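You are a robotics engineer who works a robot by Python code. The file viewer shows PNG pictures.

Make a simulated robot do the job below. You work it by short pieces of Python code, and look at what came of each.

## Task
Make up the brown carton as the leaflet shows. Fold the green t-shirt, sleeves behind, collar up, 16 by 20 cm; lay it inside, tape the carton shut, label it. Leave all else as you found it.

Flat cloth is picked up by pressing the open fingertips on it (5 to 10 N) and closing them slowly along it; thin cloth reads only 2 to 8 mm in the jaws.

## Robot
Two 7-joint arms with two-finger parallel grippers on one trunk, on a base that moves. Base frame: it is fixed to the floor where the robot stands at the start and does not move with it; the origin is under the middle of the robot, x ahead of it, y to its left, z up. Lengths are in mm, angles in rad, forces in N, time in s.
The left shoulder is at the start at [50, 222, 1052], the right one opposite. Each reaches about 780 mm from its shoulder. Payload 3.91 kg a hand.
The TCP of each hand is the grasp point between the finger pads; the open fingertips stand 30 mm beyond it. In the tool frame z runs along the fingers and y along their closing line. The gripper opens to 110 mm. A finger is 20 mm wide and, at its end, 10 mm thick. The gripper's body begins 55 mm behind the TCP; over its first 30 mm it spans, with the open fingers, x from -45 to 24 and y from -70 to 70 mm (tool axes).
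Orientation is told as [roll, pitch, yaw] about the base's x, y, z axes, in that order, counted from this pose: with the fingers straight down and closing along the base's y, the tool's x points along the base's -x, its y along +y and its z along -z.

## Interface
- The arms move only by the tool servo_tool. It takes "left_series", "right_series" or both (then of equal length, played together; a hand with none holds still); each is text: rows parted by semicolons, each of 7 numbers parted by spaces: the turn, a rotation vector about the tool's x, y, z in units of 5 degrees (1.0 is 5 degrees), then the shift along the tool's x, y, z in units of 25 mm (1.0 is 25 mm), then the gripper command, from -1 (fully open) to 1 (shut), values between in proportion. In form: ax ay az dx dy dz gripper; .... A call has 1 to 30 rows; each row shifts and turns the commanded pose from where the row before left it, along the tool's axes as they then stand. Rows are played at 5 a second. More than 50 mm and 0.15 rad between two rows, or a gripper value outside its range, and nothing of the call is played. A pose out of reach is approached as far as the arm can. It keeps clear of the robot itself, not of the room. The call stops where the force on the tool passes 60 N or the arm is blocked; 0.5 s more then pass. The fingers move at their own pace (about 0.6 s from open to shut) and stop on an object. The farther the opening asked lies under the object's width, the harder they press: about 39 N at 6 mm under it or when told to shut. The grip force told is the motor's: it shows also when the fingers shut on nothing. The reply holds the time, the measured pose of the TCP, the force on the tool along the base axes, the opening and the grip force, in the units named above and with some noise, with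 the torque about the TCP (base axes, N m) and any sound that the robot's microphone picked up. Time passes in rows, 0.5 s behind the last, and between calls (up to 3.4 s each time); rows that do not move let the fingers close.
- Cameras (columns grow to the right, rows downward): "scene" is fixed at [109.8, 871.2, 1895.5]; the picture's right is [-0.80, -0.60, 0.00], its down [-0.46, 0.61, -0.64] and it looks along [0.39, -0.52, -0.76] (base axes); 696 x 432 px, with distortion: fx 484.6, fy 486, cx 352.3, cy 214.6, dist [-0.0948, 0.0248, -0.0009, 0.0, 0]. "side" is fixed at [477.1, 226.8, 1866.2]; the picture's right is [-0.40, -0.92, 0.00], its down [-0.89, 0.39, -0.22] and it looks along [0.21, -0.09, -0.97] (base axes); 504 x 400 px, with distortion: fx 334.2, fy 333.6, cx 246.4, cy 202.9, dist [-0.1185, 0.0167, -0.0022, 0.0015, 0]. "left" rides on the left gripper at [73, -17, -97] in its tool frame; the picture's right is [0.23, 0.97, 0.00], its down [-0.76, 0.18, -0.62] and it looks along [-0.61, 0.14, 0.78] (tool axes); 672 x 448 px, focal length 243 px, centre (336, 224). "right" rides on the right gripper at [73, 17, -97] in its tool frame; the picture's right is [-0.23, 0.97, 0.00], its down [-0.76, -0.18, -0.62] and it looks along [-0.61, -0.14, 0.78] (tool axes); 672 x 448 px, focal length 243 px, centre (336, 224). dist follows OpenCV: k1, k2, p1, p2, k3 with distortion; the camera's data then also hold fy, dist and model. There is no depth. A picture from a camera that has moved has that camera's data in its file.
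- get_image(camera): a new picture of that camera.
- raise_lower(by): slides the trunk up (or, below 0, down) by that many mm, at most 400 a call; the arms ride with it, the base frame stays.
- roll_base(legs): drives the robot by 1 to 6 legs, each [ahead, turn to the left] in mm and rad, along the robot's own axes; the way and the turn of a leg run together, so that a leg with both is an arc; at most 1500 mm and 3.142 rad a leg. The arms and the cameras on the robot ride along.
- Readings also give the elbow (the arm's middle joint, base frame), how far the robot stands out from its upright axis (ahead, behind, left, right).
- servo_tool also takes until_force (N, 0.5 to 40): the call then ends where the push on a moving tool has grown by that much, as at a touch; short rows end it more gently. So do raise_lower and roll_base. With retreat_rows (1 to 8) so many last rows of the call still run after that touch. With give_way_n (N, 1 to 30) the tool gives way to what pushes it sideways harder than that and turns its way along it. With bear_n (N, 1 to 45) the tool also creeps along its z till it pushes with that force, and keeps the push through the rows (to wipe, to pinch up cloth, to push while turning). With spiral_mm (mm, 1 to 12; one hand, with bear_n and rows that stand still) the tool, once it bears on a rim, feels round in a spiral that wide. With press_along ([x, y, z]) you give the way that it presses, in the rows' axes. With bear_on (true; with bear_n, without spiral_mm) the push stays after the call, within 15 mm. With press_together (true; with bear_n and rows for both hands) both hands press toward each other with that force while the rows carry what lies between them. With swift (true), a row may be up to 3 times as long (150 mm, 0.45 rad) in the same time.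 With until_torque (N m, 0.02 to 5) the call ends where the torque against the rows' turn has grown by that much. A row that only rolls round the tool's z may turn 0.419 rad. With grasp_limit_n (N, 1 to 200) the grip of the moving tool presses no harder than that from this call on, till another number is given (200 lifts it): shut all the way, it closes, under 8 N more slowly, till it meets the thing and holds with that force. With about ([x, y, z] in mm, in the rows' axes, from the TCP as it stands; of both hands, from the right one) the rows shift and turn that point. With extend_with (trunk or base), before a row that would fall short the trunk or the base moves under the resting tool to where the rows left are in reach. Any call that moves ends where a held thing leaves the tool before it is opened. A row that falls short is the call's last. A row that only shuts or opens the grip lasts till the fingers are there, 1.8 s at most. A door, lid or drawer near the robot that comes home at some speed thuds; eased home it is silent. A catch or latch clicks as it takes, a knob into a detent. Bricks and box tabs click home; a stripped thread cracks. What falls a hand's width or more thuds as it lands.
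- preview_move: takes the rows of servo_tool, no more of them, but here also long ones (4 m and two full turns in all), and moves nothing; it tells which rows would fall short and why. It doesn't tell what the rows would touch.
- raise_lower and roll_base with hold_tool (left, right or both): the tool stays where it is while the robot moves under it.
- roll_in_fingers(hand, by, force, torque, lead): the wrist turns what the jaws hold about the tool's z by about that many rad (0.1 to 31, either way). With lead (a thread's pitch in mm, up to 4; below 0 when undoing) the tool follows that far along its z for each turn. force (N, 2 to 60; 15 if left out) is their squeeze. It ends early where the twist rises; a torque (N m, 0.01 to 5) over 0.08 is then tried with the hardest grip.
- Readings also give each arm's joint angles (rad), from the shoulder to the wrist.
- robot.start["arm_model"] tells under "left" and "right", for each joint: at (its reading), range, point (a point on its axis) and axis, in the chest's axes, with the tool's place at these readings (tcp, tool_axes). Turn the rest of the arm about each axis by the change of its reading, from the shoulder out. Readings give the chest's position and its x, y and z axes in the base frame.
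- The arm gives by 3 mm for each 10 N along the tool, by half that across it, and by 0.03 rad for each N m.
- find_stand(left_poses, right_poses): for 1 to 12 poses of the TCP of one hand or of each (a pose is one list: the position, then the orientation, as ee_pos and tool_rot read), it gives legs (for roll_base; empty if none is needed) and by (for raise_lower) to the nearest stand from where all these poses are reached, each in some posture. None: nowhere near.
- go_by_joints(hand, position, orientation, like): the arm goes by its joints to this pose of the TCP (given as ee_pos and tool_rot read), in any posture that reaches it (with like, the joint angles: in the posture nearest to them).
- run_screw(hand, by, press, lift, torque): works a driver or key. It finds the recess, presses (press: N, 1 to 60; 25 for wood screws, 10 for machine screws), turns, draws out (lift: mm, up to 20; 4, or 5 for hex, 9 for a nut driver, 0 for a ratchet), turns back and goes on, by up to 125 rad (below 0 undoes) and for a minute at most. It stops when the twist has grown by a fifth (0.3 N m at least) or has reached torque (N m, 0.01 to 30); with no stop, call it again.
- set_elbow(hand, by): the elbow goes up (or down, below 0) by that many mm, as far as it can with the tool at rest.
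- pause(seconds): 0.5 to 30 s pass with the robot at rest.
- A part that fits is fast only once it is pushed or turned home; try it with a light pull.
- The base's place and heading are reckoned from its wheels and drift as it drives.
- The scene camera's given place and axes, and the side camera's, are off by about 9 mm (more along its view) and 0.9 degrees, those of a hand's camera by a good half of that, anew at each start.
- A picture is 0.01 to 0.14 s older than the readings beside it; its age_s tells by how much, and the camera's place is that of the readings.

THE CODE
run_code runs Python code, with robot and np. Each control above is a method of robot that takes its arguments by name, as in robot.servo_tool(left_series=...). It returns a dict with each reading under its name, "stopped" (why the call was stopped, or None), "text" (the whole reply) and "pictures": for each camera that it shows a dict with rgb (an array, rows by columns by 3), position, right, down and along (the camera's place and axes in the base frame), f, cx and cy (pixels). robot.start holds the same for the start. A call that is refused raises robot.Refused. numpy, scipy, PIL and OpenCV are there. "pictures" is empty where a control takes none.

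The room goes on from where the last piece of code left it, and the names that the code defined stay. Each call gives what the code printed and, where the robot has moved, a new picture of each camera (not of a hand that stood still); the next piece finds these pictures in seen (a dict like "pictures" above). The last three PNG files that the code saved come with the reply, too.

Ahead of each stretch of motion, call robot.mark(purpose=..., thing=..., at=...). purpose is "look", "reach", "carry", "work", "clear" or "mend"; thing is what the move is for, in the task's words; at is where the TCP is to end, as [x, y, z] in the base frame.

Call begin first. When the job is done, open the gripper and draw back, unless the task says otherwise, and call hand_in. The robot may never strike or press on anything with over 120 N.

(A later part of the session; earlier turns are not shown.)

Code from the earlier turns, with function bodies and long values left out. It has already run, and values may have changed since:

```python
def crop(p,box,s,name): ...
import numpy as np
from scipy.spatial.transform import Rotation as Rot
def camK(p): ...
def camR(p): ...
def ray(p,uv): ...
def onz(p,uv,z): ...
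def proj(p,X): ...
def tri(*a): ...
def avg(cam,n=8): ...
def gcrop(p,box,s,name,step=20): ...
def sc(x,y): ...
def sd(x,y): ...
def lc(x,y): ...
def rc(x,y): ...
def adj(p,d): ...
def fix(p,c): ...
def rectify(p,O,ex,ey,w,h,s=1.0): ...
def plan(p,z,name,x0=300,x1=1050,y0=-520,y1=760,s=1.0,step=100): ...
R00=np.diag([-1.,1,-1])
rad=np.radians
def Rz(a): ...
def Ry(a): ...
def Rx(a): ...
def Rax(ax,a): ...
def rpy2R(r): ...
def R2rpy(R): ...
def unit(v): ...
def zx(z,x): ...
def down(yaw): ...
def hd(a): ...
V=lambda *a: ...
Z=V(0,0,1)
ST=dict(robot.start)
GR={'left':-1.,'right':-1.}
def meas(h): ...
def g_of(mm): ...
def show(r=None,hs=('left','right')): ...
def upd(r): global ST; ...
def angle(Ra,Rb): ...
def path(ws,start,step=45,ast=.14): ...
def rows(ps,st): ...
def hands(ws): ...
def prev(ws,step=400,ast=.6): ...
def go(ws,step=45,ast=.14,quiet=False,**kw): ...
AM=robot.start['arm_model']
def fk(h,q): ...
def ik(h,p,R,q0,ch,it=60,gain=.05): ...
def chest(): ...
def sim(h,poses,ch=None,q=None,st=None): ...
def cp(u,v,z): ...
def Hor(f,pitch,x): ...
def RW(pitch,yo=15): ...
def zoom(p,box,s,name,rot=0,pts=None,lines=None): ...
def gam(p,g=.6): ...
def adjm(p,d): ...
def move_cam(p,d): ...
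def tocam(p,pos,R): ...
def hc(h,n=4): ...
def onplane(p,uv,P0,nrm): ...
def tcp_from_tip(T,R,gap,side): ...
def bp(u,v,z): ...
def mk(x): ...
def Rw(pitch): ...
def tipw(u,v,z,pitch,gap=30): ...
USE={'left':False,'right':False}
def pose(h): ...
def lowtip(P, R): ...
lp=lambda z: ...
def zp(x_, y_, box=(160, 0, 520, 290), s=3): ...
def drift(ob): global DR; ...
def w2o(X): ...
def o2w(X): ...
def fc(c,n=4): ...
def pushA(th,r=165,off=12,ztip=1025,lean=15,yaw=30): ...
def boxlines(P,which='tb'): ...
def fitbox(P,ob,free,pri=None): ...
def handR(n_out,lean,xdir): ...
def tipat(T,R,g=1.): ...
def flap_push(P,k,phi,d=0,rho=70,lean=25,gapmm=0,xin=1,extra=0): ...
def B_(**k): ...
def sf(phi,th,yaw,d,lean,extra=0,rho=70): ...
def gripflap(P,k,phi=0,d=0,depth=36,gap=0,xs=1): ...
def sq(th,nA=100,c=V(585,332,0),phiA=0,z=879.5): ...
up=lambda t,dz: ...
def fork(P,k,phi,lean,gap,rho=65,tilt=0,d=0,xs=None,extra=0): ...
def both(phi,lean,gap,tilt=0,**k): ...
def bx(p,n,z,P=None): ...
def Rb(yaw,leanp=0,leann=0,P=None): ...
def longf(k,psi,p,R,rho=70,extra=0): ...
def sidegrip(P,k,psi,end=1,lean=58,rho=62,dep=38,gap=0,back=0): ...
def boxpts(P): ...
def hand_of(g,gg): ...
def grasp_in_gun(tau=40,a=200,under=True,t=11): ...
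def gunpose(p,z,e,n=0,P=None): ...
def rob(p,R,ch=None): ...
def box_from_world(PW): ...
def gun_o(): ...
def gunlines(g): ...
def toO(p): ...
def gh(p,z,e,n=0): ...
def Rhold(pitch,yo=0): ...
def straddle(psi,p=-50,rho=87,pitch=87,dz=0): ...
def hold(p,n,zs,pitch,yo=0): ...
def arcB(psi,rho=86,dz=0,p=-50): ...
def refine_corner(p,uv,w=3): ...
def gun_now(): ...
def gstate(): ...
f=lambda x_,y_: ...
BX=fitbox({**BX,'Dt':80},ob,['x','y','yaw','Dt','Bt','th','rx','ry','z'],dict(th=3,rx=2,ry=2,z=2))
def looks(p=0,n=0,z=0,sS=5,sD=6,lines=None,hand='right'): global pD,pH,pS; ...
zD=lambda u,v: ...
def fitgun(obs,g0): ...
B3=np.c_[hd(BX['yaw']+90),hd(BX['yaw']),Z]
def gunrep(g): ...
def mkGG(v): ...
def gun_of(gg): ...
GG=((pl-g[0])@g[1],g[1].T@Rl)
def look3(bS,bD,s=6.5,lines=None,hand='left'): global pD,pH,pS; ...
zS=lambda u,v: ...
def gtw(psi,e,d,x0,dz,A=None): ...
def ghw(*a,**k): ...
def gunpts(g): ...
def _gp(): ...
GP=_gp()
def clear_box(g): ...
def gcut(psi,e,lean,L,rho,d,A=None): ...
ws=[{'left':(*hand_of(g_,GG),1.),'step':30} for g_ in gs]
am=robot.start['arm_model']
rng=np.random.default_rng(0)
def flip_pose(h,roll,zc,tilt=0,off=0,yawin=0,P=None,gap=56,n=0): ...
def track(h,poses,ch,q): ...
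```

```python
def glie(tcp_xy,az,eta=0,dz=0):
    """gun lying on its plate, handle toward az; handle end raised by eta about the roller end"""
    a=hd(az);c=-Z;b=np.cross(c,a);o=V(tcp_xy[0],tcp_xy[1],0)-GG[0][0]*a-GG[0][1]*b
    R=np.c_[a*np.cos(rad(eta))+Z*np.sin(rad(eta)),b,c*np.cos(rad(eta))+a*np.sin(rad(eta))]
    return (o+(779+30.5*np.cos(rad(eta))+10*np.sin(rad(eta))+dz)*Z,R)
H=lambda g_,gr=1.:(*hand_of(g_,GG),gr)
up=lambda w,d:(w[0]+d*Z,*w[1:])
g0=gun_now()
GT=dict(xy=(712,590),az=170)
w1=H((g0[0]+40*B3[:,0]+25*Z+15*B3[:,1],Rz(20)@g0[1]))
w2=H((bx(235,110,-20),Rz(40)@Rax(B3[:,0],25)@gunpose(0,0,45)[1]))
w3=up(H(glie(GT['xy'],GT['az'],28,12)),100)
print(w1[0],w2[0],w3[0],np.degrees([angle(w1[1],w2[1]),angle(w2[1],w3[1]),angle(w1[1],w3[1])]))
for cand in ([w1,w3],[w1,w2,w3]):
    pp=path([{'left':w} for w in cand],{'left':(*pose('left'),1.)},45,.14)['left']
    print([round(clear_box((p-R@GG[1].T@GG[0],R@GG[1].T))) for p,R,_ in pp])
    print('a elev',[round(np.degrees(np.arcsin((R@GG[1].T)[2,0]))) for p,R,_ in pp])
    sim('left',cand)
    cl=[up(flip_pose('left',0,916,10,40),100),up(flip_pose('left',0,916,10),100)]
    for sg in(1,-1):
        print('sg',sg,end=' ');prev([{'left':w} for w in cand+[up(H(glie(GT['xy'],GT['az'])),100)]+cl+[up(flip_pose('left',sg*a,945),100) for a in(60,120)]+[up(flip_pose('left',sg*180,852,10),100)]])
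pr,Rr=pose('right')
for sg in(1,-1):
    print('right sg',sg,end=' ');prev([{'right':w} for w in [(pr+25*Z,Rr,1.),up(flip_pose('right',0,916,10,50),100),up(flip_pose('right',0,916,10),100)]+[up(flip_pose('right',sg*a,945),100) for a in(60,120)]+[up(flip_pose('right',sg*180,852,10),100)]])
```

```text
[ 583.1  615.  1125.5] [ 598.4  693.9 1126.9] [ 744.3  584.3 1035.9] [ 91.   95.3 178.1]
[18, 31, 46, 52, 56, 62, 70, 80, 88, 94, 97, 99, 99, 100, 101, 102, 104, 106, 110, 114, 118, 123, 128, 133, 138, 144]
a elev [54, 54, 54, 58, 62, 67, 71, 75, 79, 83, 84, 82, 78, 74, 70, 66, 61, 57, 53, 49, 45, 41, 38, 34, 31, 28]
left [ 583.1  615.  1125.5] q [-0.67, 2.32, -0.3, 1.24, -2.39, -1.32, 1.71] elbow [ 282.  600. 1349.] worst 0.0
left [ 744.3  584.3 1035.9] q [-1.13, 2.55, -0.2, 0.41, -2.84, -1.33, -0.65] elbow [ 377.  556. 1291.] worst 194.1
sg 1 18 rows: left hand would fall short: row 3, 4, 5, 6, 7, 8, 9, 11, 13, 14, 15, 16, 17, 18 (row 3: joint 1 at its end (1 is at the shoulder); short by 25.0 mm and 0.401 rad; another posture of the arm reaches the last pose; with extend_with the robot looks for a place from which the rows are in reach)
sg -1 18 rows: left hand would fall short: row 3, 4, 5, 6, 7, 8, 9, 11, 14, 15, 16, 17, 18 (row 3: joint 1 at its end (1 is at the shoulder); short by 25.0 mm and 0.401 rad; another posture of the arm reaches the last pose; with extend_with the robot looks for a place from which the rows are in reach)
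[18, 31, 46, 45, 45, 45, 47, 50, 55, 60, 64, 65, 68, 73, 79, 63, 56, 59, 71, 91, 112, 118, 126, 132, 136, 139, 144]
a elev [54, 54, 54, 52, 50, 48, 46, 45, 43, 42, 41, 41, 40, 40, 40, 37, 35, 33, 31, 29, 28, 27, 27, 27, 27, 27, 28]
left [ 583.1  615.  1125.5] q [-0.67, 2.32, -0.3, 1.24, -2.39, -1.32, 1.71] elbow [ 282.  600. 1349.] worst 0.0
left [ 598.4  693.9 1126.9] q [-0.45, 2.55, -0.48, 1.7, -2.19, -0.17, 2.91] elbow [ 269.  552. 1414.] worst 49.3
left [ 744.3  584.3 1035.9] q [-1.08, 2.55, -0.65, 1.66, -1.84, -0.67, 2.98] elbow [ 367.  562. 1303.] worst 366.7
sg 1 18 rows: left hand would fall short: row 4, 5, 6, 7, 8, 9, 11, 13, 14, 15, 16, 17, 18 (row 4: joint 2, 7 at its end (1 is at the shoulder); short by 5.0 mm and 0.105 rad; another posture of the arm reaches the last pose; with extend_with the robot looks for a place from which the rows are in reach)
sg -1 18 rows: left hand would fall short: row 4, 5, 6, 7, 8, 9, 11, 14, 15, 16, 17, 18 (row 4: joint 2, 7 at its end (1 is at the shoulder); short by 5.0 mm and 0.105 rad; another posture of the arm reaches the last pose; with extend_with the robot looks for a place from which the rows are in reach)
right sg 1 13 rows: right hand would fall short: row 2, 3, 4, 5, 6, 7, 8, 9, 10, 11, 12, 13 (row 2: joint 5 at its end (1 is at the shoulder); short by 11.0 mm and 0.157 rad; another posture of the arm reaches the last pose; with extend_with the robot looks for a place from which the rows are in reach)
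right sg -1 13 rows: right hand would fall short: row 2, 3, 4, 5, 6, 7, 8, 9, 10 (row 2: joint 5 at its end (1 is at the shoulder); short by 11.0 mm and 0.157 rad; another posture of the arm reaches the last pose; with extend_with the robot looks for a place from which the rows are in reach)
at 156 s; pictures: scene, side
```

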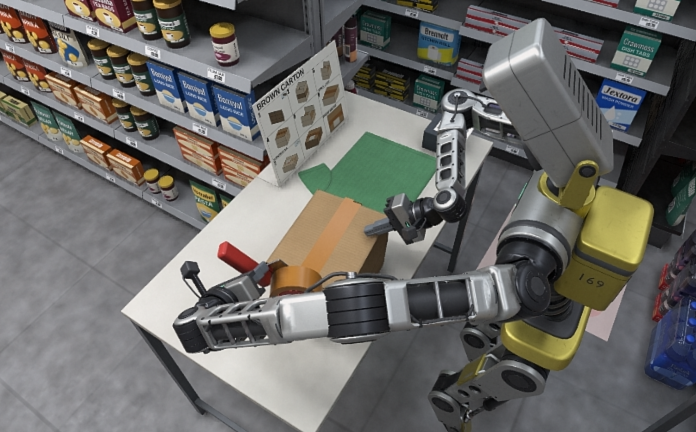

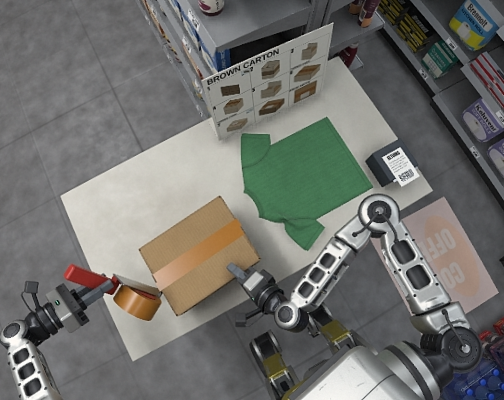

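```python
def branches(h,p,R,ch,N=60,qref=None):
    lo,hi=np.array(AM[h]['range']).T;S=[]
    for k in range(N):
        q,e,ea,el=ik(h,p,R,rng.uniform(lo,hi) if (k or qref is None) else qref,ch,60,.02)
        if max(e,ea)<.5 and not any(np.abs(q-s[0]).max()<.45 for s in S): S.append((q,el))
    return S
qL=np.array(ST['left_joint angles']);qR=np.array(ST['right_joint angles'])
ch1=(129.5,142.6,1104,4.5)
for az,xy in((150,(700,600)),(175,(710,590))):
    p,R,_=H(glie(xy,az));print('az',az)
    for q,el in sorted(branches('left',p,R,ch1),key=lambda s:np.abs(s[0]-qL).sum()): print('  ',np.round(q,2).tolist(),el.round(),round(np.abs(q-qL).max(),2))
for h in('left','right'):
    p,R,_=flip_pose(h,0,916,10);print('clamp',h)
    for q,el in sorted(branches(h,p,R,ch1),key=lambda s:s[0][4]): print('  ',np.round(q,2).tolist(),el.round())
print(qL,qR)
```

```text
az 150
   [0.85, 0.6, -0.16, 0.88, -2.2, 1.4, 2.24] [348. 547. 955.] 2.9
   [1.06, 0.84, -0.95, 0.88, -1.59, 1.11, 2.34] [ 333.  594. 1011.] 2.61
   [1.31, 0.9, -1.51, 0.88, -1.2, 0.94, 2.3] [ 338.  604. 1053.] 2.44
   [0.85, 0.56, -0.08, 0.88, 0.87, -1.43, -0.93] [352. 540. 951.] 3.48
   [1.0, 0.18, 0.8, 0.88, -0.04, -1.6, -1.31] [408. 454. 959.] 3.03
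   [0.95, 0.78, -0.66, 0.88, 1.35, -1.21, -0.82] [335. 582. 989.] 3.96
   [1.48, 0.06, 1.88, 0.88, -1.12, -1.32, -1.73] [ 452.  428. 1070.] 3.45
   [1.18, 0.89, -1.24, 0.88, 1.76, -1.02, -0.81] [ 334.  601. 1033.] 4.37
   [1.33, 0.04, 1.56, 0.88, 2.33, 1.45, 1.5] [ 447.  422. 1033.] 4.94
   [1.63, 0.14, 2.24, 0.88, 1.67, 1.15, 1.36] [ 449.  448. 1108.] 4.28
az 175
   [0.74, 0.56, -0.16, 1.11, -2.44, 1.31, 2.82] [336. 537. 930.] 2.81
   [0.89, 0.05, 0.72, 1.11, -0.12, -1.47, -0.85] [400. 414. 930.] 2.57
   [1.03, 0.88, -1.02, 1.11, 1.26, -0.97, -0.08] [ 323.  601. 1009.] 3.87
   [1.18, -0.13, 1.3, 1.11, -0.62, -1.35, -1.18] [440. 369. 995.] 2.9
   [1.77, 0.8, -2.43, 1.11, -0.96, 0.47, 2.96] [ 360.  590. 1131.] 2.74
   [1.47, -0.14, 1.81, 1.11, -1.03, -1.13, -1.39] [ 458.  370. 1068.] 3.11
   [1.41, 0.93, -1.72, 1.11, 1.62, -0.73, -0.03] [ 334.  609. 1071.] 4.24
   [1.63, -0.07, 2.14, 1.11, 1.86, 0.96, 1.66] [ 459.  389. 1112.] 4.47
   [1.37, -0.15, 1.64, 1.11, 2.25, 1.21, 1.81] [ 454.  365. 1044.] 4.86
clamp left
   [0.43, 0.86, -0.17, 1.29, -0.89, 1.57, 1.69] [245. 598. 933.]
   [1.11, 1.2, -1.44, 1.29, -0.18, 1.32, 1.27] [ 253.  647. 1050.]
   [0.43, 0.62, 0.15, 1.29, 1.94, -1.78, -1.33] [266. 552. 894.]
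clamp right
   [1.65, 0.47, -2.26, 1.29, -2.66, -0.99, -2.18] [ 478. -174. 1112.]
   [0.64, 0.08, -0.18, 1.29, -1.56, 1.59, 1.91] [391. -80. 878.]
   [1.12, 0.57, -1.33, 1.29, -0.49, 0.99, 1.54] [ 444. -201.  995.]
   [1.5, 0.55, -1.98, 1.29, 0.18, 0.94, 1.14] [ 469. -193. 1077.]
   [0.65, 0.14, -0.26, 1.29, 1.65, -1.53, -1.24] [394. -95. 881.]
   [0.82, 0.42, -0.77, 1.29, 2.12, -1.21, -1.34] [ 417. -167.  926.]
[-1.   2.3  0.1  1.  -2.6 -1.5  1.7] [ 1.4  0.2 -1.8  2.1 -2.8  1.5  0.3]
at 156 s; pictures: none, as the robot has not moved
```

```python
def fkw(h,q,ch):
    x,S,P,A=fk(h,q);Rc=Rz(ch[3]);return Rc@x+np.array(ch[:3]),Rc@S,(P@Rc.T)+np.array(ch[:3])
def jpath(h,qs,ch,n=8):
    o=[]
    for a,b in zip(qs[:-1],qs[1:]):
        for t in np.linspace(0,1,n+1)[1:]: o.append(fkw(h,a+(b-a)*t,ch)[:2])
    return o
ch0=chest()
GT=dict(xy=(700,600),az=152)
w1=H((g0[0]+35*B3[:,0]+45*Z+15*B3[:,1],Rz(15)@g0[1]))
w3=up(H(glie(GT['xy'],GT['az'],25,12)),100)
q1=ik('left',w1[0],w1[1],qL,ch0)[0];q3,e,ea,_=ik('left',w3[0],w3[1],[1.06,.84,-.95,.88,-1.59,1.11,2.34],ch0);print(q1.round(2).tolist(),q3.round(2).tolist(),e,ea)
JL=jpath('left',[q1,q3],ch0,10)
gof=lambda p,R:(p-R@GG[1].T@GG[0],R@GG[1].T)
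for p,R in JL: g_=gof(p,R);print(p,'z',R[:,2].round(2).tolist(),'a',g_[1][:,0].round(2).tolist(),'clear',round(clear_box(g_)),'low',round((GP@g_[1].T+g_[0])[:,2].min()))
wr0=(pr+30*Z,Rr,1.);wr=up(flip_pose('right',0,916,10,45),100)
qa=ik('right',*wr0[:2],qR,ch0)[0];qb,e,ea,_=ik('right',*wr[:2],[1.12,.57,-1.33,1.29,-.49,.99,1.54],ch0);print(qa.round(2).tolist(),qb.round(2).tolist(),e,ea)
JR=jpath('right',[qa,qb],ch0,10)
for p,R in JR: print(p,'z',R[:,2].round(2).tolist(),'x',R[:,0].round(2).tolist(),'tip',(p+30*R[:,2]-bx(0,0,0))@B3)
```

```text
[-0.72, 2.37, -0.28, 1.14, -2.39, -1.44, 1.74] [1.59, 0.35, -1.45, 0.05, -1.6, 1.53, 2.24] 4.970445729363502 0.5774739102705457
[ 585.   752.  1193.6] z [0.87, -0.4, -0.3] a [-0.07, 0.52, 0.85] clear 183 low 985
[ 531.8  889.7 1204. ] z [0.99, 0.06, -0.13] a [-0.46, 0.46, 0.76] clear 337 low 1011
[ 462.5  992.4 1157.8] z [0.88, 0.46, -0.08] a [-0.72, 0.34, 0.61] clear 457 low 990
[ 415.1 1042.2 1064.4] z [0.68, 0.71, -0.19] a [-0.86, 0.21, 0.47] clear 531 low 920
[ 414.1 1035.1  955.2] z [0.49, 0.76, -0.41] a [-0.92, 0.11, 0.38] clear 526 low 812
[461.1 979.3 867.5] z [0.38, 0.66, -0.65] a [-0.93, 0.09, 0.35] clear 455 low 723
[538.6 890.9 828.1] z [0.31, 0.45, -0.84] a [-0.93, 0.13, 0.35] clear 350 low 685
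[621.6 787.2 846.8] z [0.25, 0.23, -0.94] a [-0.9, 0.22, 0.37] clear 252 low 709
[687.5 682.1 917.9] z [0.18, 0.04, -0.98] a [-0.86, 0.33, 0.39] clear 175 low 782
[ 721.1  583.2 1027.1] z [0.1, -0.07, -0.99] a [-0.8, 0.43, 0.42] clear 110 low 888
[1.83, 0.06, -1.99, 2.15, -2.56, 1.35, 0.59] [1.1, 0.64, -1.28, 1.25, -0.49, 1.1, 1.52] 1.9691137908567693e-13 1.3527919381234297e-14
[ 525.4  233.8 1011.3] z [0.64, 0.26, -0.72] x [-0.08, 0.96, 0.27] tip [-70.7 -64.    8.6]
[530.6 219.4 991.2] z [0.5, 0.18, -0.85] x [0.24, 0.91, 0.33] tip [-87.3 -66.6 -15.3]
[529.7 208.1 975.4] z [0.3, 0.15, -0.94] x [0.55, 0.78, 0.3] tip [-97.8 -75.6 -33.8]
[526.2 200.6 965.8] z [0.09, 0.18, -0.98] x [0.79, 0.58, 0.18] tip [-102.2  -86.6  -44.6]
[524.3 196.2 963.4] z [-0.11, 0.27, -0.96] x [0.94, 0.34, -0.02] tip [-102.4  -94.8  -46.2]
[528.  193.  968.2] z [-0.28, 0.41, -0.87] x [0.96, 0.1, -0.26] tip [-101.4  -95.8  -38.9]
[540.3 187.7 978.8] z [-0.38, 0.56, -0.73] x [0.85, -0.1, -0.52] tip [-103.7  -86.8  -24.2]
[562.8 176.7 993. ] z [-0.4, 0.73, -0.56] x [0.63, -0.23, -0.74] tip [-114.1  -66.6   -4.8]
[ 594.9  155.9 1007.9] z [-0.34, 0.87, -0.37] x [0.34, -0.25, -0.91] tip [-137.   -36.5   15.9]
[ 634.1  122.  1021. ] z [-0.19, 0.97, -0.17] x [0.03, -0.17, -0.98] tip [-176.     0.    34.8]
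at 156 s; pictures: none, as the robot has not moved
```

```python
def pv_(h,L):
    st={h:(*pose(h),GR[h])};ps=path([{h:w} for w in L],st,400,.6)
    t=robot.preview_move(**{h+'_series':rows(ps[h],st[h])})['text'];return f'{len(ps[h])} rows: '+t[:170]
GT=dict(xy=(690,598),az=160)
wB=H(gunpose(200,5,75,10))
w3=up(H(glie(GT['xy'],GT['az'],12,25)),100);w4=up(H(glie(GT['xy'],GT['az'])),100)
tail=lambda sg:[w3,w4,up(flip_pose('left',0,930,14,50),100),up(flip_pose('left',0,916,10),100)]+[up(flip_pose('left',sg*a,945),100) for a in(60,120)]+[up(flip_pose('left',sg*180,852,10),100)]
wC=H((bx(215,120,40),Rax(B3[:,0],40)@Rz(25)@gunpose(0,0,50)[1]))
for nm,L in dict(a=[w1,wB],b=[w1,wB,wC],c=[w1,H(gunpose(210,10,55,10))],d=[w1,H(gunpose(210,10,55,10)),wC]).items():
    print(nm,pv_('left',L+tail(-1)))
    pp=path([{'left':w} for w in L+[w3]],{'left':(*pose('left'),1.)},45,.14)['left'];print('   ',[round(clear_box(gof(p,R))) for p,R,_ in pp])
tr=[wr,up(flip_pose('right',0,916,10),100)]+[up(flip_pose('right',-a,945),100) for a in(60,120)]+[up(flip_pose('right',-180,852,10),100)]
for nm,L in dict(a=[wr0,(V(540,190,1075),JR[2][1],0.),(V(570,150,1070),JR[6][1],0.)],b=[wr0,(V(550,170,1075),JR[4][1],0.)],c=[wr0,(V(560,150,1060),JR[5][1],0.)]).items():
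    print(nm,pv_('right',L+tr))
```

```text
a 19 rows: left hand would fall short: row 9, 15, 16, 17, 18, 19 (row 9: joint 1, 2 at its end (1 is at the shoulder); short by 28.0 mm and 0.087 rad; another posture of the arm rea
    [22, 40, 36, 32, 31, 32, 35, 40, 47, 32, 17, 5, -8, -22, -31, -35, -34, -28, -9, 12, 29, 39, 50, 62, 76, 90, 104, 115]
b 20 rows: left hand would fall short: row 10, 16, 17, 18, 19, 20 (row 10: joint 1, 2 at its end (1 is at the shoulder); short by 24.0 mm and 0.07 rad; another posture of the arm re
    [22, 40, 36, 32, 31, 32, 35, 40, 47, 52, 57, 63, 66, 69, 72, 77, 55, 38, 32, 38, 49, 63, 79, 96, 102, 104, 107, 111, 114, 115]
c 18 rows: left hand would fall short: row 8, 14, 15, 16, 17, 18 (row 8: joint 1, 2 at its end (1 is at the shoulder); short by 28.0 mm and 0.087 rad; another posture of the arm rea
    [22, 40, 37, 37, 38, 41, 46, 53, 62, 48, 31, 14, -2, -9, -15, -13, -6, 10, 32, 53, 60, 70, 81, 94, 106, 115]
d 20 rows: left hand would fall short: row 4, 5, 6, 7, 8, 9, 10, 11, 12, 13, 14, 15, 16, 17, 18, 19, 20 (row 4: joint 2, 5 at its end (1 is at the shoulder); short by 23.0 mm and 0.
    [22, 40, 37, 37, 38, 41, 46, 53, 62, 68, 71, 72, 73, 74, 77, 55, 38, 32, 38, 49, 63, 79, 96, 102, 104, 107, 111, 114, 115]
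a 15 rows: every row is in reach
b 16 rows: every row is in reach
c 15 rows: every row is in reach
at 156 s; pictures: scene, side
```

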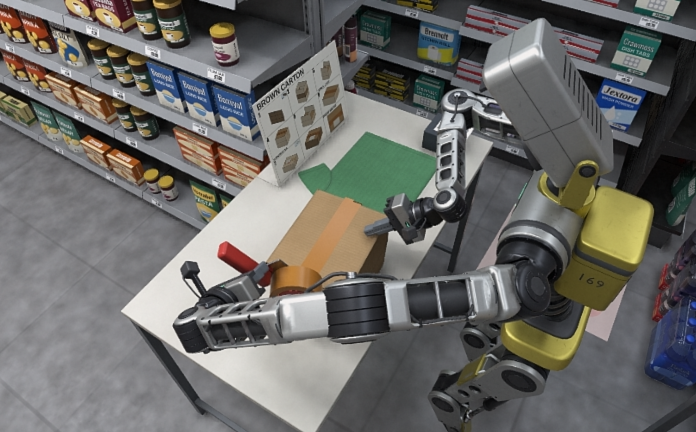

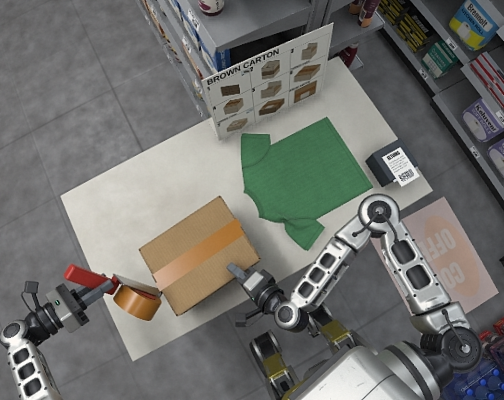

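```python
robot.mark(purpose='carry',thing='tape gun, to lay it beside the carton',at=wC[0].tolist())
ws=[{'left':w1,'right':wr0},{'left':H(gunpose(205,15,72,20)),'right':(V(560,150,1060),JR[5][1],.3)},{'left':wC,'right':wr}]
rp=prev(ws)
if 'every row' in rp['text']:
    r=go(ws);USE['left']=USE['right']=False
    look3((250,215,380,360),(90,195,240,335),s=6.5,hand='right')
```

```text
8 rows: every row is in reach
t 163.0 stopped: None base [129.9, 144.4, 0.078] chest [130.1, 143.0, 1203.8]
left [ 724.1  654.8 1203.3] rpy [  16.4   20.7 -120.9] F [-1.2 -1.5 -3.3] M [0.33, 0.15, -0.01] gap 21.7 gf 39.0 q [-1.01, 2.56, 0.68, 0.57, -0.91, 1.23, 0.72] elb [374.0, 539.0, 1327.0]
right [ 635.4  121.6 1021.4] rpy [ -1.6 -79.8 103.1] F [ 0.  -2.7 -1.9] M [-0.04, 0.24, -0.46] gap 55.9 gf 0.1 q [0.81, 0.48, -0.69, 1.25, -1.0, 1.32, 1.76] elb [412.0, -184.0, 1028.0]
  >> left joints allow a turn about the tool's z of: [3.665, -2.269] | right joints allow a turn about the tool's z of: [2.094, -4.887] | stops so far: 1
  rows 30 / 30 err {'left': [3.1, 0.4], 'right': [1.4, 0.4]}
at 163 s; pictures: scene, right, left, side, a.png, b.png, c.png
```

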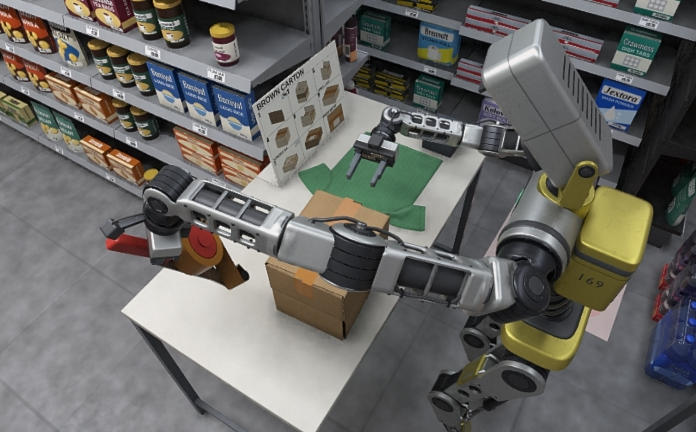

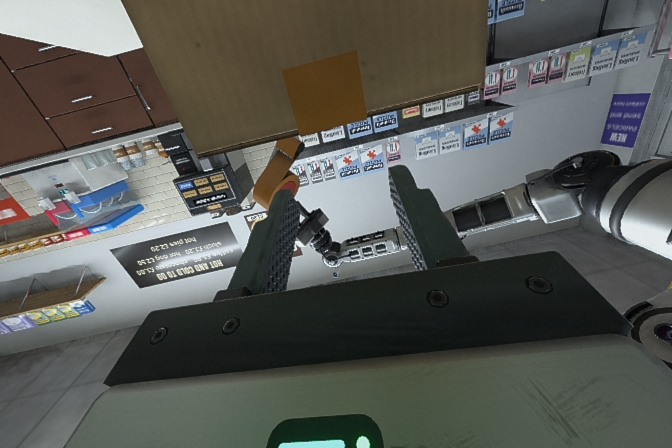

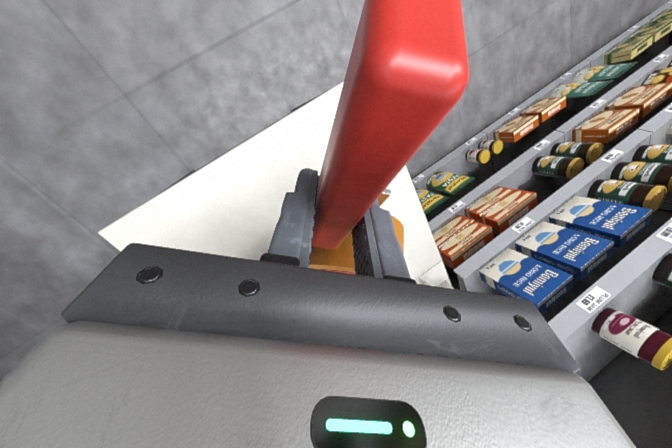

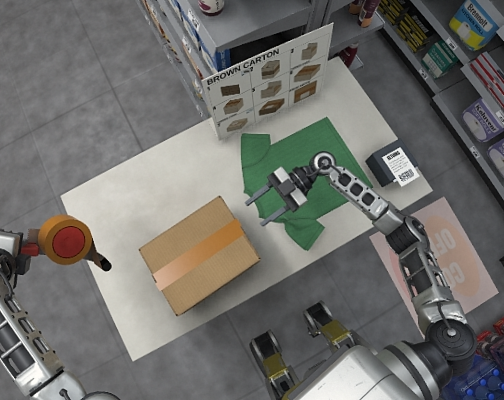

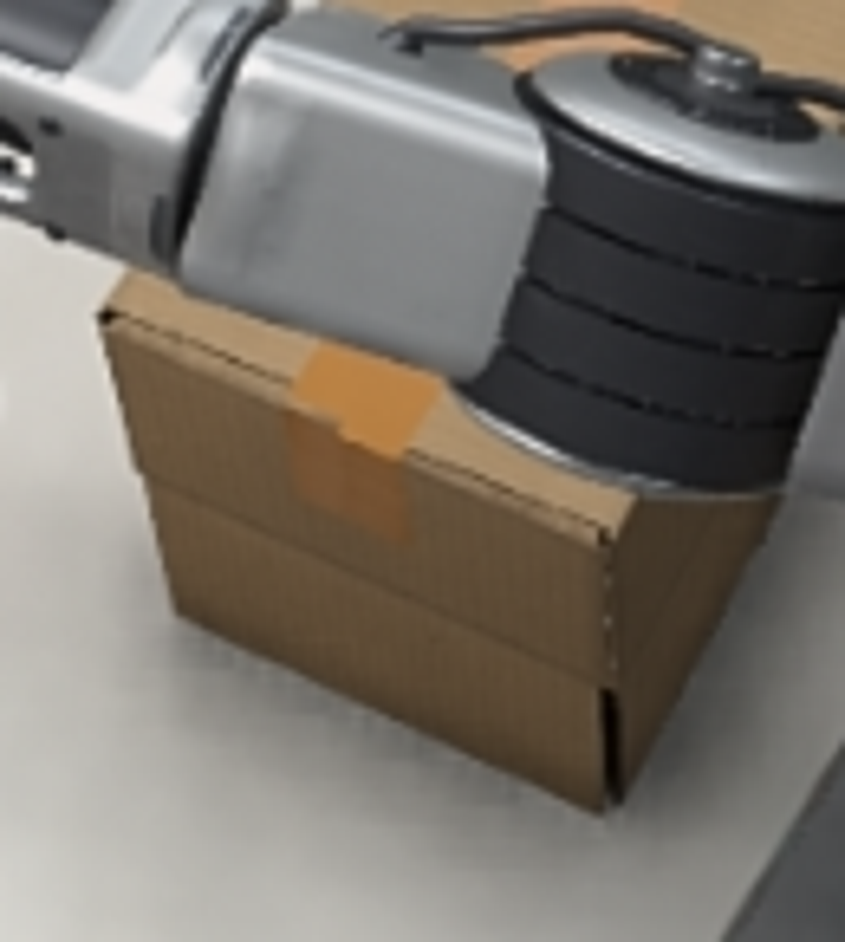

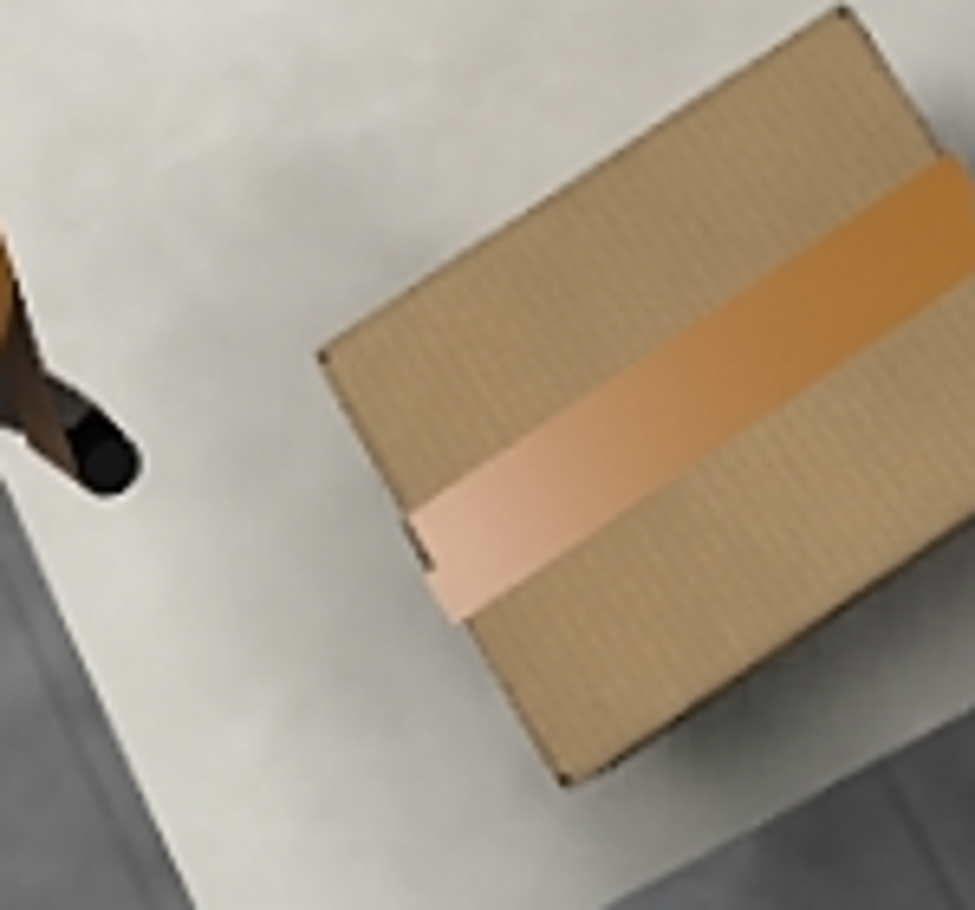

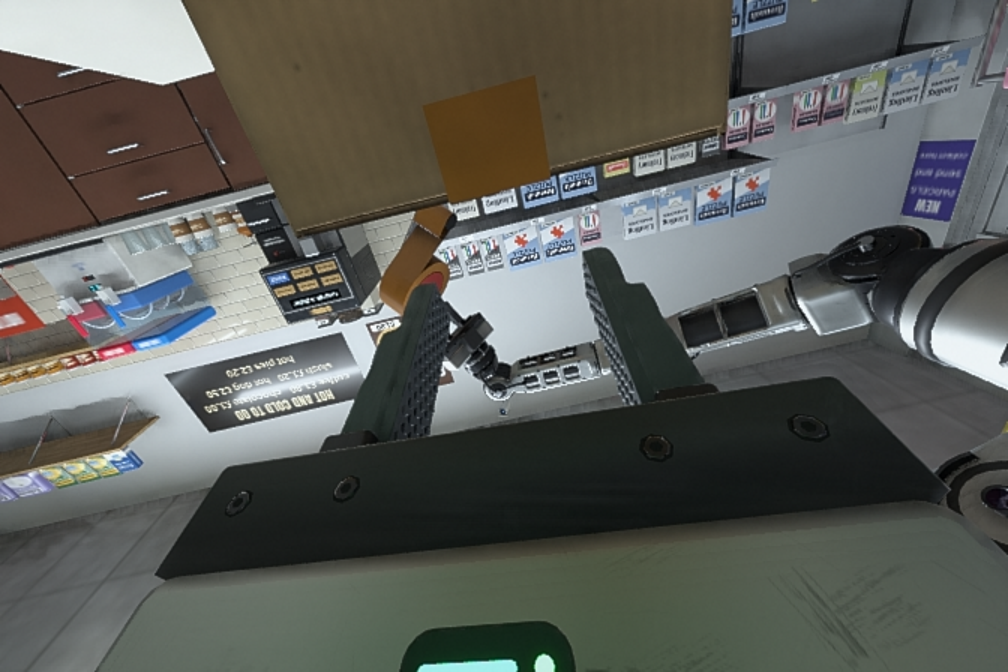

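```python
r=upd(robot.set_elbow(hand='left',by=-220));show(r,('left',))
print(pv_('left',tail(-1)))
pp=path([{'left':w3}],{'left':(*pose('left'),1.)},45,.14)['left'];print([round(clear_box(gof(p,R))) for p,R,_ in pp])
```

```text
t 164.4 stopped: None base [129.9, 144.4, 0.078] chest [130.2, 143.1, 1203.0]
left [ 724.1  655.  1202.8] rpy [  16.3   20.7 -120.9] F [-1.1 -1.9 -2.6] M [0.33, 0.16, 0.2] gap 21.7 gf 39.0 q [-1.13, 2.48, 1.2, 0.57, -1.36, 1.35, 0.78] elb [375.0, 552.0, 1301.0]
  >> left hand out of reach, approached as far as the arm can: row 1 | stops so far: 1
15 rows: left hand would fall short: row 5, 11, 12, 13, 14, 15 (row 5: joint 1, 2 at its end (1 is at the shoulder); short by 24.0 mm and 0.07 rad; another posture of the arm reac
[56, 39, 34, 40, 51, 64, 79, 96, 103, 105, 108, 111, 114, 115]
at 164 s; pictures: scene, side
```

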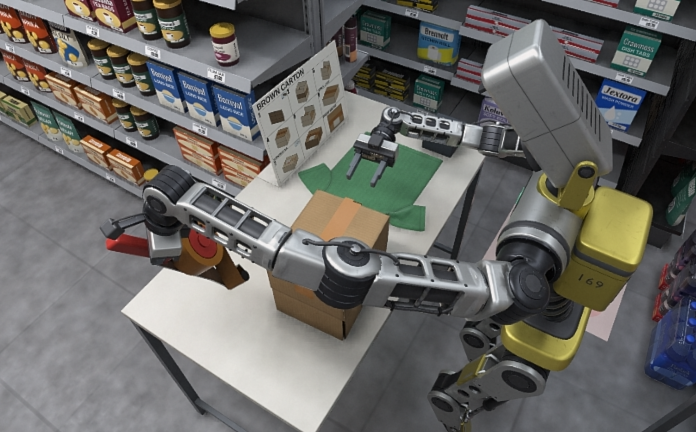

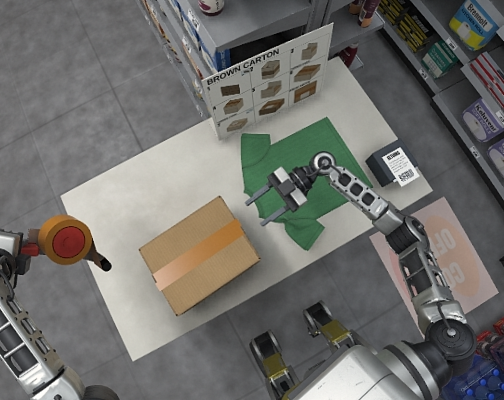

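```python
R3=w3[1]
for via in [(560,580,1090),(520,590,1060),(480,600,1060),(480,560,1100),(540,640,1020),(470,640,1000)]:
    L=[(V(*via),R3,1.)]
    pp=path([{'left':w} for w in L+[w3]],{'left':(*pose('left'),1.)},45,.14)['left']
    print(via,min(round(clear_box(gof(p,R))) for p,R,_ in pp),pv_('left',L+tail(-1)))
    sim('left',L+[w3])
```

```text
(560, 580, 1090) 15 16 rows: left hand would fall short: row 6, 12, 13, 14, 15, 16 (row 6: joint 1, 2 at its end (1 is at the shoulder); short by 24.0 mm and 0.07 rad; another posture of the arm reac
left [ 560.  580. 1090.] q [-0.37, 2.22, 0.08, 1.69, -0.83, 0.87, 2.76] elbow [ 229.  610. 1365.] worst 0.0
left [697.8 595.2 996.8] q [-1.13, 2.51, 0.37, 0.95, -0.41, 0.85, 2.42] elbow [ 378.  556. 1290.] worst 10.7
(520, 590, 1060) -4 16 rows: left hand would fall short: row 6, 12, 13, 14, 15, 16 (row 6: joint 1, 2 at its end (1 is at the shoulder); short by 24.0 mm and 0.07 rad; another posture of the arm reac
left [ 520.  590. 1060.] q [-0.21, 2.13, -0.1, 1.83, -0.95, 0.81, 2.79] elbow [ 195.  625. 1351.] worst 0.0
left [697.8 595.2 996.8] q [-1.13, 2.52, 0.36, 0.95, -0.4, 0.85, 2.41] elbow [ 379.  555. 1290.] worst 9.3
(480, 600, 1060) -7 16 rows: left hand would fall short: row 6, 12, 13, 14, 15, 16 (row 6: joint 1, 2 at its end (1 is at the shoulder); short by 24.0 mm and 0.07 rad; another posture of the arm reac
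left [ 480.  600. 1060.] q [0.13, 2.0, -0.34, 1.93, -1.12, 0.93, 2.84] elbow [ 145.  642. 1321.] worst 0.0
left [697.8 595.2 996.8] q [-1.13, 2.5, 0.39, 0.95, -0.43, 0.86, 2.43] elbow [ 377.  557. 1290.] worst 12.5
(480, 560, 1100) 8 16 rows: left hand would fall short: row 6, 12, 13, 14, 15, 16 (row 6: joint 1, 2 at its end (1 is at the shoulder); short by 24.0 mm and 0.07 rad; another posture of the arm reac
left [ 480.  560. 1100.] q [0.11, 2.13, -0.22, 2.02, -1.01, 0.93, 2.92] elbow [ 146.  623. 1358.] worst 0.0
left [697.8 595.2 996.8] q [-1.13, 2.52, 0.35, 0.95, -0.39, 0.85, 2.41] elbow [ 379.  555. 1290.] worst 9.0
(540, 640, 1020) 10 16 rows: left hand would fall short: row 6, 12, 13, 14, 15, 16 (row 6: joint 1, 2 at its end (1 is at the shoulder); short by 24.0 mm and 0.07 rad; another posture of the arm reac
left [ 540.  640. 1020.] q [-0.45, 2.08, -0.02, 1.61, -0.86, 0.78, 2.58] elbow [ 223.  634. 1325.] worst 0.0
left [697.8 595.2 996.8] q [-1.13, 2.51, 0.36, 0.95, -0.4, 0.85, 2.41] elbow [ 379.  555. 1290.] worst 9.4
(470, 640, 1000) 1 16 rows: left hand would fall short: row 6, 12, 13, 14, 15, 16 (row 6: joint 1, 2 at its end (1 is at the shoulder); short by 24.0 mm and 0.07 rad; another posture of the arm reac
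left [ 470.  640. 1000.] q [0.12, 1.92, -0.5, 1.84, -1.15, 0.82, 2.69] elbow [ 147.  652. 1296.] worst 0.0
left [697.8 595.2 996.8] q [-1.13, 2.5, 0.39, 0.95, -0.44, 0.86, 2.43] elbow [ 377.  558. 1290.] worst 13.1
at 164 s; pictures: scene, side
```

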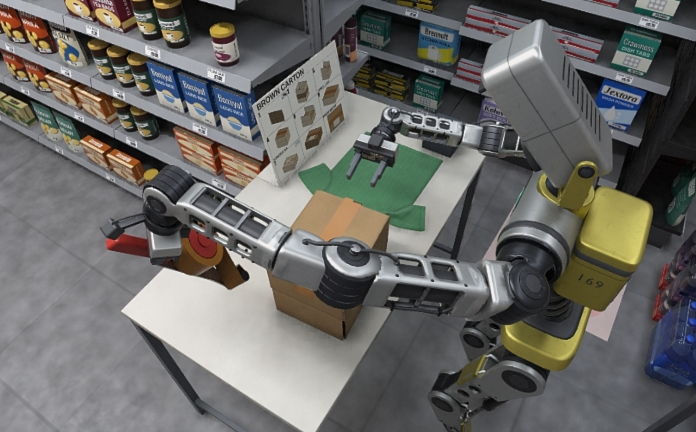

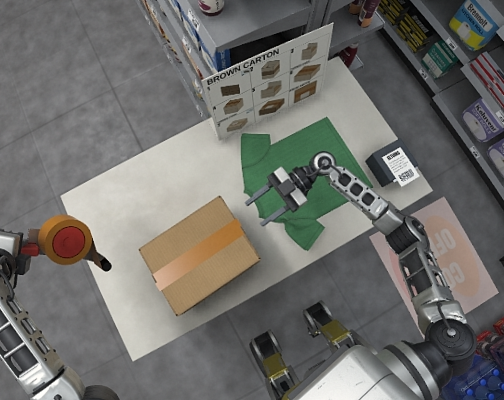

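```python
L=[(V(490,610,1125),R3,1.)]
pp=path([{'left':w} for w in L],{'left':(*pose('left'),1.)},45,.14)['left'];print([round(clear_box(gof(p,R))) for p,R,_ in pp]);q=sim('left',L)
r=go([{'left':L[0]}])
r=upd(robot.set_elbow(hand='left',by=-260));show(r,('left',))
print(pv_('left',tail(-1)))
pp=path([{'left':w3}],{'left':(*pose('left'),1.)},45,.14)['left'];print([round(clear_box(gof(p,R))) for p,R,_ in pp])
```

```text
[64, 52, 41, 32, 28, 29, 30, 33, 36, 40, 43, 46, 49, 53]
left [ 490.  610. 1125.] q [0.13, 2.04, -0.18, 1.82, -1.0, 1.11, 2.78] elbow [ 144.  635. 1335.] worst 0.0
t 167.7 stopped: None base [129.9, 144.4, 0.078] chest [130.2, 143.0, 1203.9]
left [ 489.1  609.5 1125.8] rpy [ -0.6 -19.1 -22. ] F [ 1.6  0.4 -2.4] M [0.18, 0.74, 0.15] gap 21.7 gf 39.6 q [-0.56, 1.58, 0.89, 1.82, -1.4, 1.56, 2.96] elb [160.0, 666.0, 1214.0]
  >> left joints allow a turn about the tool's z of: [5.934, 0.0] | stops so far: 1
  rows 14 / 14 err {'left': [1.3, 0.7]}
t 168.2 stopped: None base [129.9, 144.4, 0.078] chest [130.1, 143.0, 1203.9]
left [ 488.8  609.6 1125.2] rpy [ -0.1 -19.4 -22.1] F [ 0.5  1.2 -2.8] M [0.07, 0.55, 0.18] gap 21.7 gf 38.9 q [-0.56, 1.58, 0.9, 1.82, -1.41, 1.56, 2.96] elb [159.0, 666.0, 1212.0]
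  >> left hand out of reach, approached as far as the arm can: row 1 | stops so far: 1
12 rows: left hand would fall short: row 2, 8, 9, 10, 11, 12 (row 2: joint 1, 2 at its end (1 is at the shoulder); short by 24.0 mm and 0.07 rad; another posture of the arm reache
[34, 48, 69, 76, 93, 115]
at 168 s; pictures: scene, left, side
```

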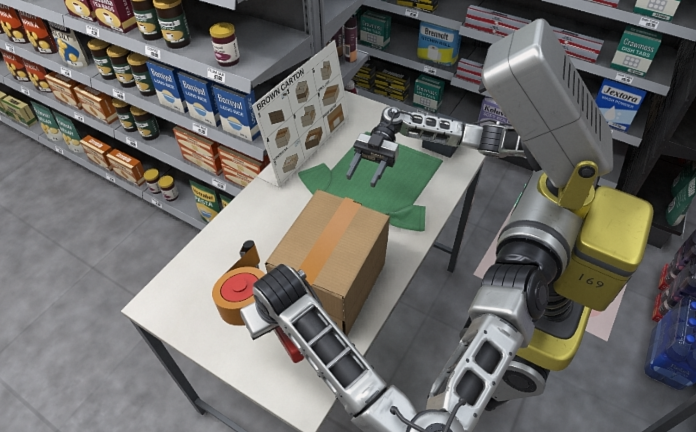

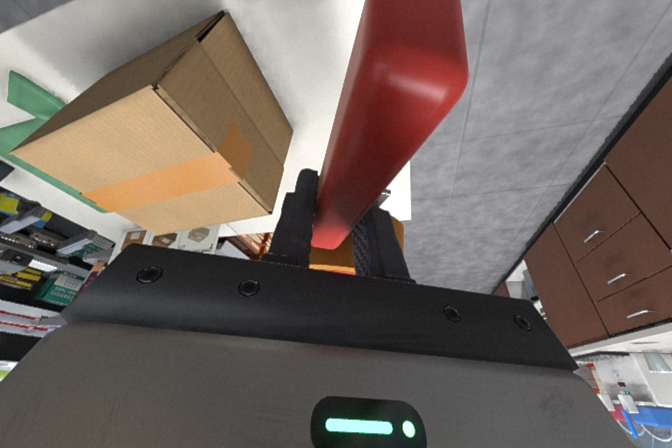

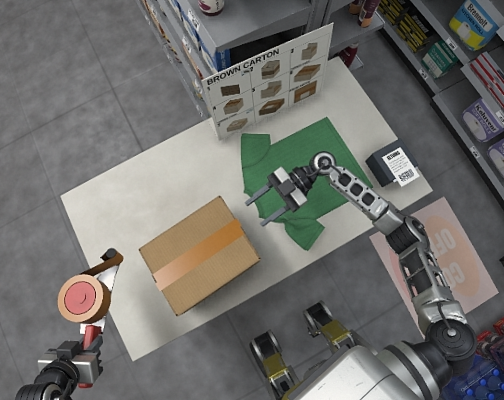

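```python
qL=np.array(ST['left_joint angles']);ch0=chest()
w3=up(H(glie(GT['xy'],GT['az'],8,40)),100)
for like in ([1.3,.9,-1.3,.9,-1.3,1.1,2.4],[.9,.8,-.5,.9,-1.9,1.4,2.4]):
    q3,e,ea,el=ik('left',w3[0],w3[1],like,ch0,60,0.0);print(q3.round(2).tolist(),round(e,2),el.round())
    for p,R in jpath('left',[qL,q3],ch0,8): g_=gof(p,R);print('  ',p,'clear',round(clear_box(g_)),'low',round((GP@g_[1].T+g_[0])[:,2].min()),'a',g_[1][:,0].round(2).tolist())
```

```text
[1.42, 0.93, -1.42, 1.04, -1.5, 1.17, 2.74] 0.0 [ 335.  610. 1179.]
   [ 492.4  640.1 1097.6] clear 65 low 1014 a [-0.95, 0.26, 0.17]
   [ 502.7  655.9 1062.6] clear 78 low 990 a [-0.97, 0.21, 0.13]
   [ 522.5  655.8 1026.2] clear 85 low 952 a [-0.98, 0.19, 0.11]
   [551.2 642.6 994.6] clear 88 low 919 a [-0.97, 0.21, 0.1]
   [585.8 621.9 972.7] clear 84 low 897 a [-0.97, 0.24, 0.1]
   [622.8 601.9 964.1] clear 72 low 890 a [-0.95, 0.29, 0.1]
   [659.6 591.  971.1] clear 83 low 901 a [-0.94, 0.32, 0.12]
   [694.3 596.4 997.5] clear 115 low 918 a [-0.93, 0.34, 0.14]
[1.04, 0.77, -0.57, 1.04, -2.04, 1.48, 2.67] 0.0 [ 346.  582. 1105.]
   [ 488.2  656.5 1108.9] clear 92 low 1026 a [-0.96, 0.22, 0.16]
   [ 491.2  689.  1081.5] clear 128 low 1008 a [-0.98, 0.15, 0.12]
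   [ 503.5  704.5 1047.8] clear 149 low 980 a [-0.99, 0.1, 0.1]
   [ 527.4  703.1 1014.6] clear 153 low 948 a [-0.99, 0.1, 0.1]
   [562.1 687.  988.6] clear 148 low 921 a [-0.99, 0.13, 0.1]
   [604.3 660.3 975.2] clear 135 low 908 a [-0.98, 0.19, 0.1]
   [649.7 628.3 977.7] clear 115 low 906 a [-0.96, 0.27, 0.12]
   [694.3 596.4 997.5] clear 115 low 918 a [-0.93, 0.34, 0.14]
at 168 s; pictures: none, as the robot has not moved
```

```python
import inspect
def R2rpy(R): return Rot.from_matrix(R@R00.T).as_euler('xyz').tolist()
assert np.allclose(rpy2R(R2rpy(w3[1])),w3[1],atol=1e-6)
robot.mark(purpose='carry',thing='tape gun, to lay it beside the carton',at=H(glie(GT['xy'],GT['az']))[0].tolist())
r=upd(robot.go_by_joints(hand='left',position=w3[0].tolist(),orientation=R2rpy(w3[1]),like=[1.42,.93,-1.42,1.04,-1.5,1.17,2.74]));show(r,('left',))
r=upd(robot.raise_lower(by=-100));show(r)
g=gun_now();pS=fc('S',6);pD=fc('D',6)
c=proj(pS,g[0]+g[1]@V(120,40,0))[0].astype(int);zoom(pS,(c[0]-70,c[1]-60,c[0]+70,c[1]+60),7,'a.png',lines=gunlines(g))
c=proj(pD,g[0]+g[1]@V(120,40,0))[0].astype(int);zoom(pD,(c[0]-60,c[1]-60,c[0]+60,c[1]+60),7,'b.png',lines=gunlines(g))
tl=[H(glie(GT['xy'],GT['az'])),flip_pose('left',0,930,14,50),flip_pose('left',0,916,10)]+[flip_pose('left',-a,945) for a in(60,120)]+[flip_pose('left',-180,852,10)]
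print(pv_('left',tl))
```

```text
t 172.8 stopped: None base [129.9, 144.4, 0.078] chest [130.3, 143.1, 1207.1]
left [693.8 595.5 997.8] rpy [ -0.1 -23.5 -22.2] F [-1.6 -0.4 -2.8] M [0.03, 0.46, 0.15] gap 21.7 gf 39.0 q [1.4, 0.93, -1.38, 1.04, -1.53, 1.18, 2.74] elb [335.0, 610.0, 1177.0]
  >> stops so far: 1
t 174.6 stopped: None base [129.9, 144.4, 0.078] chest [130.1, 143.0, 1104.0]
left [694.4 596.  898.5] rpy [ -0.1 -23.5 -22.2] F [ 1.4 -1.3 -4. ] M [0.18, 0.65, 0.22] gap 21.7 gf 38.9 q [1.42, 0.93, -1.4, 1.03, -1.52, 1.18, 2.74] elb [336.0, 609.0, 1078.0]
right [635.  121.5 922.2] rpy [ -1.9 -79.8 103.3] F [-1.3 -1.6 -2.2] M [0.03, 0.16, -0.56] gap 55.9 gf 0.0 q [0.8, 0.48, -0.68, 1.25, -1.01, 1.32, 1.77] elb [412.0, -182.9, 927.0]
  >> stops so far: 1
11 rows: every row is in reach
at 175 s; pictures: scene, right, left, side, a.png, b.png
```

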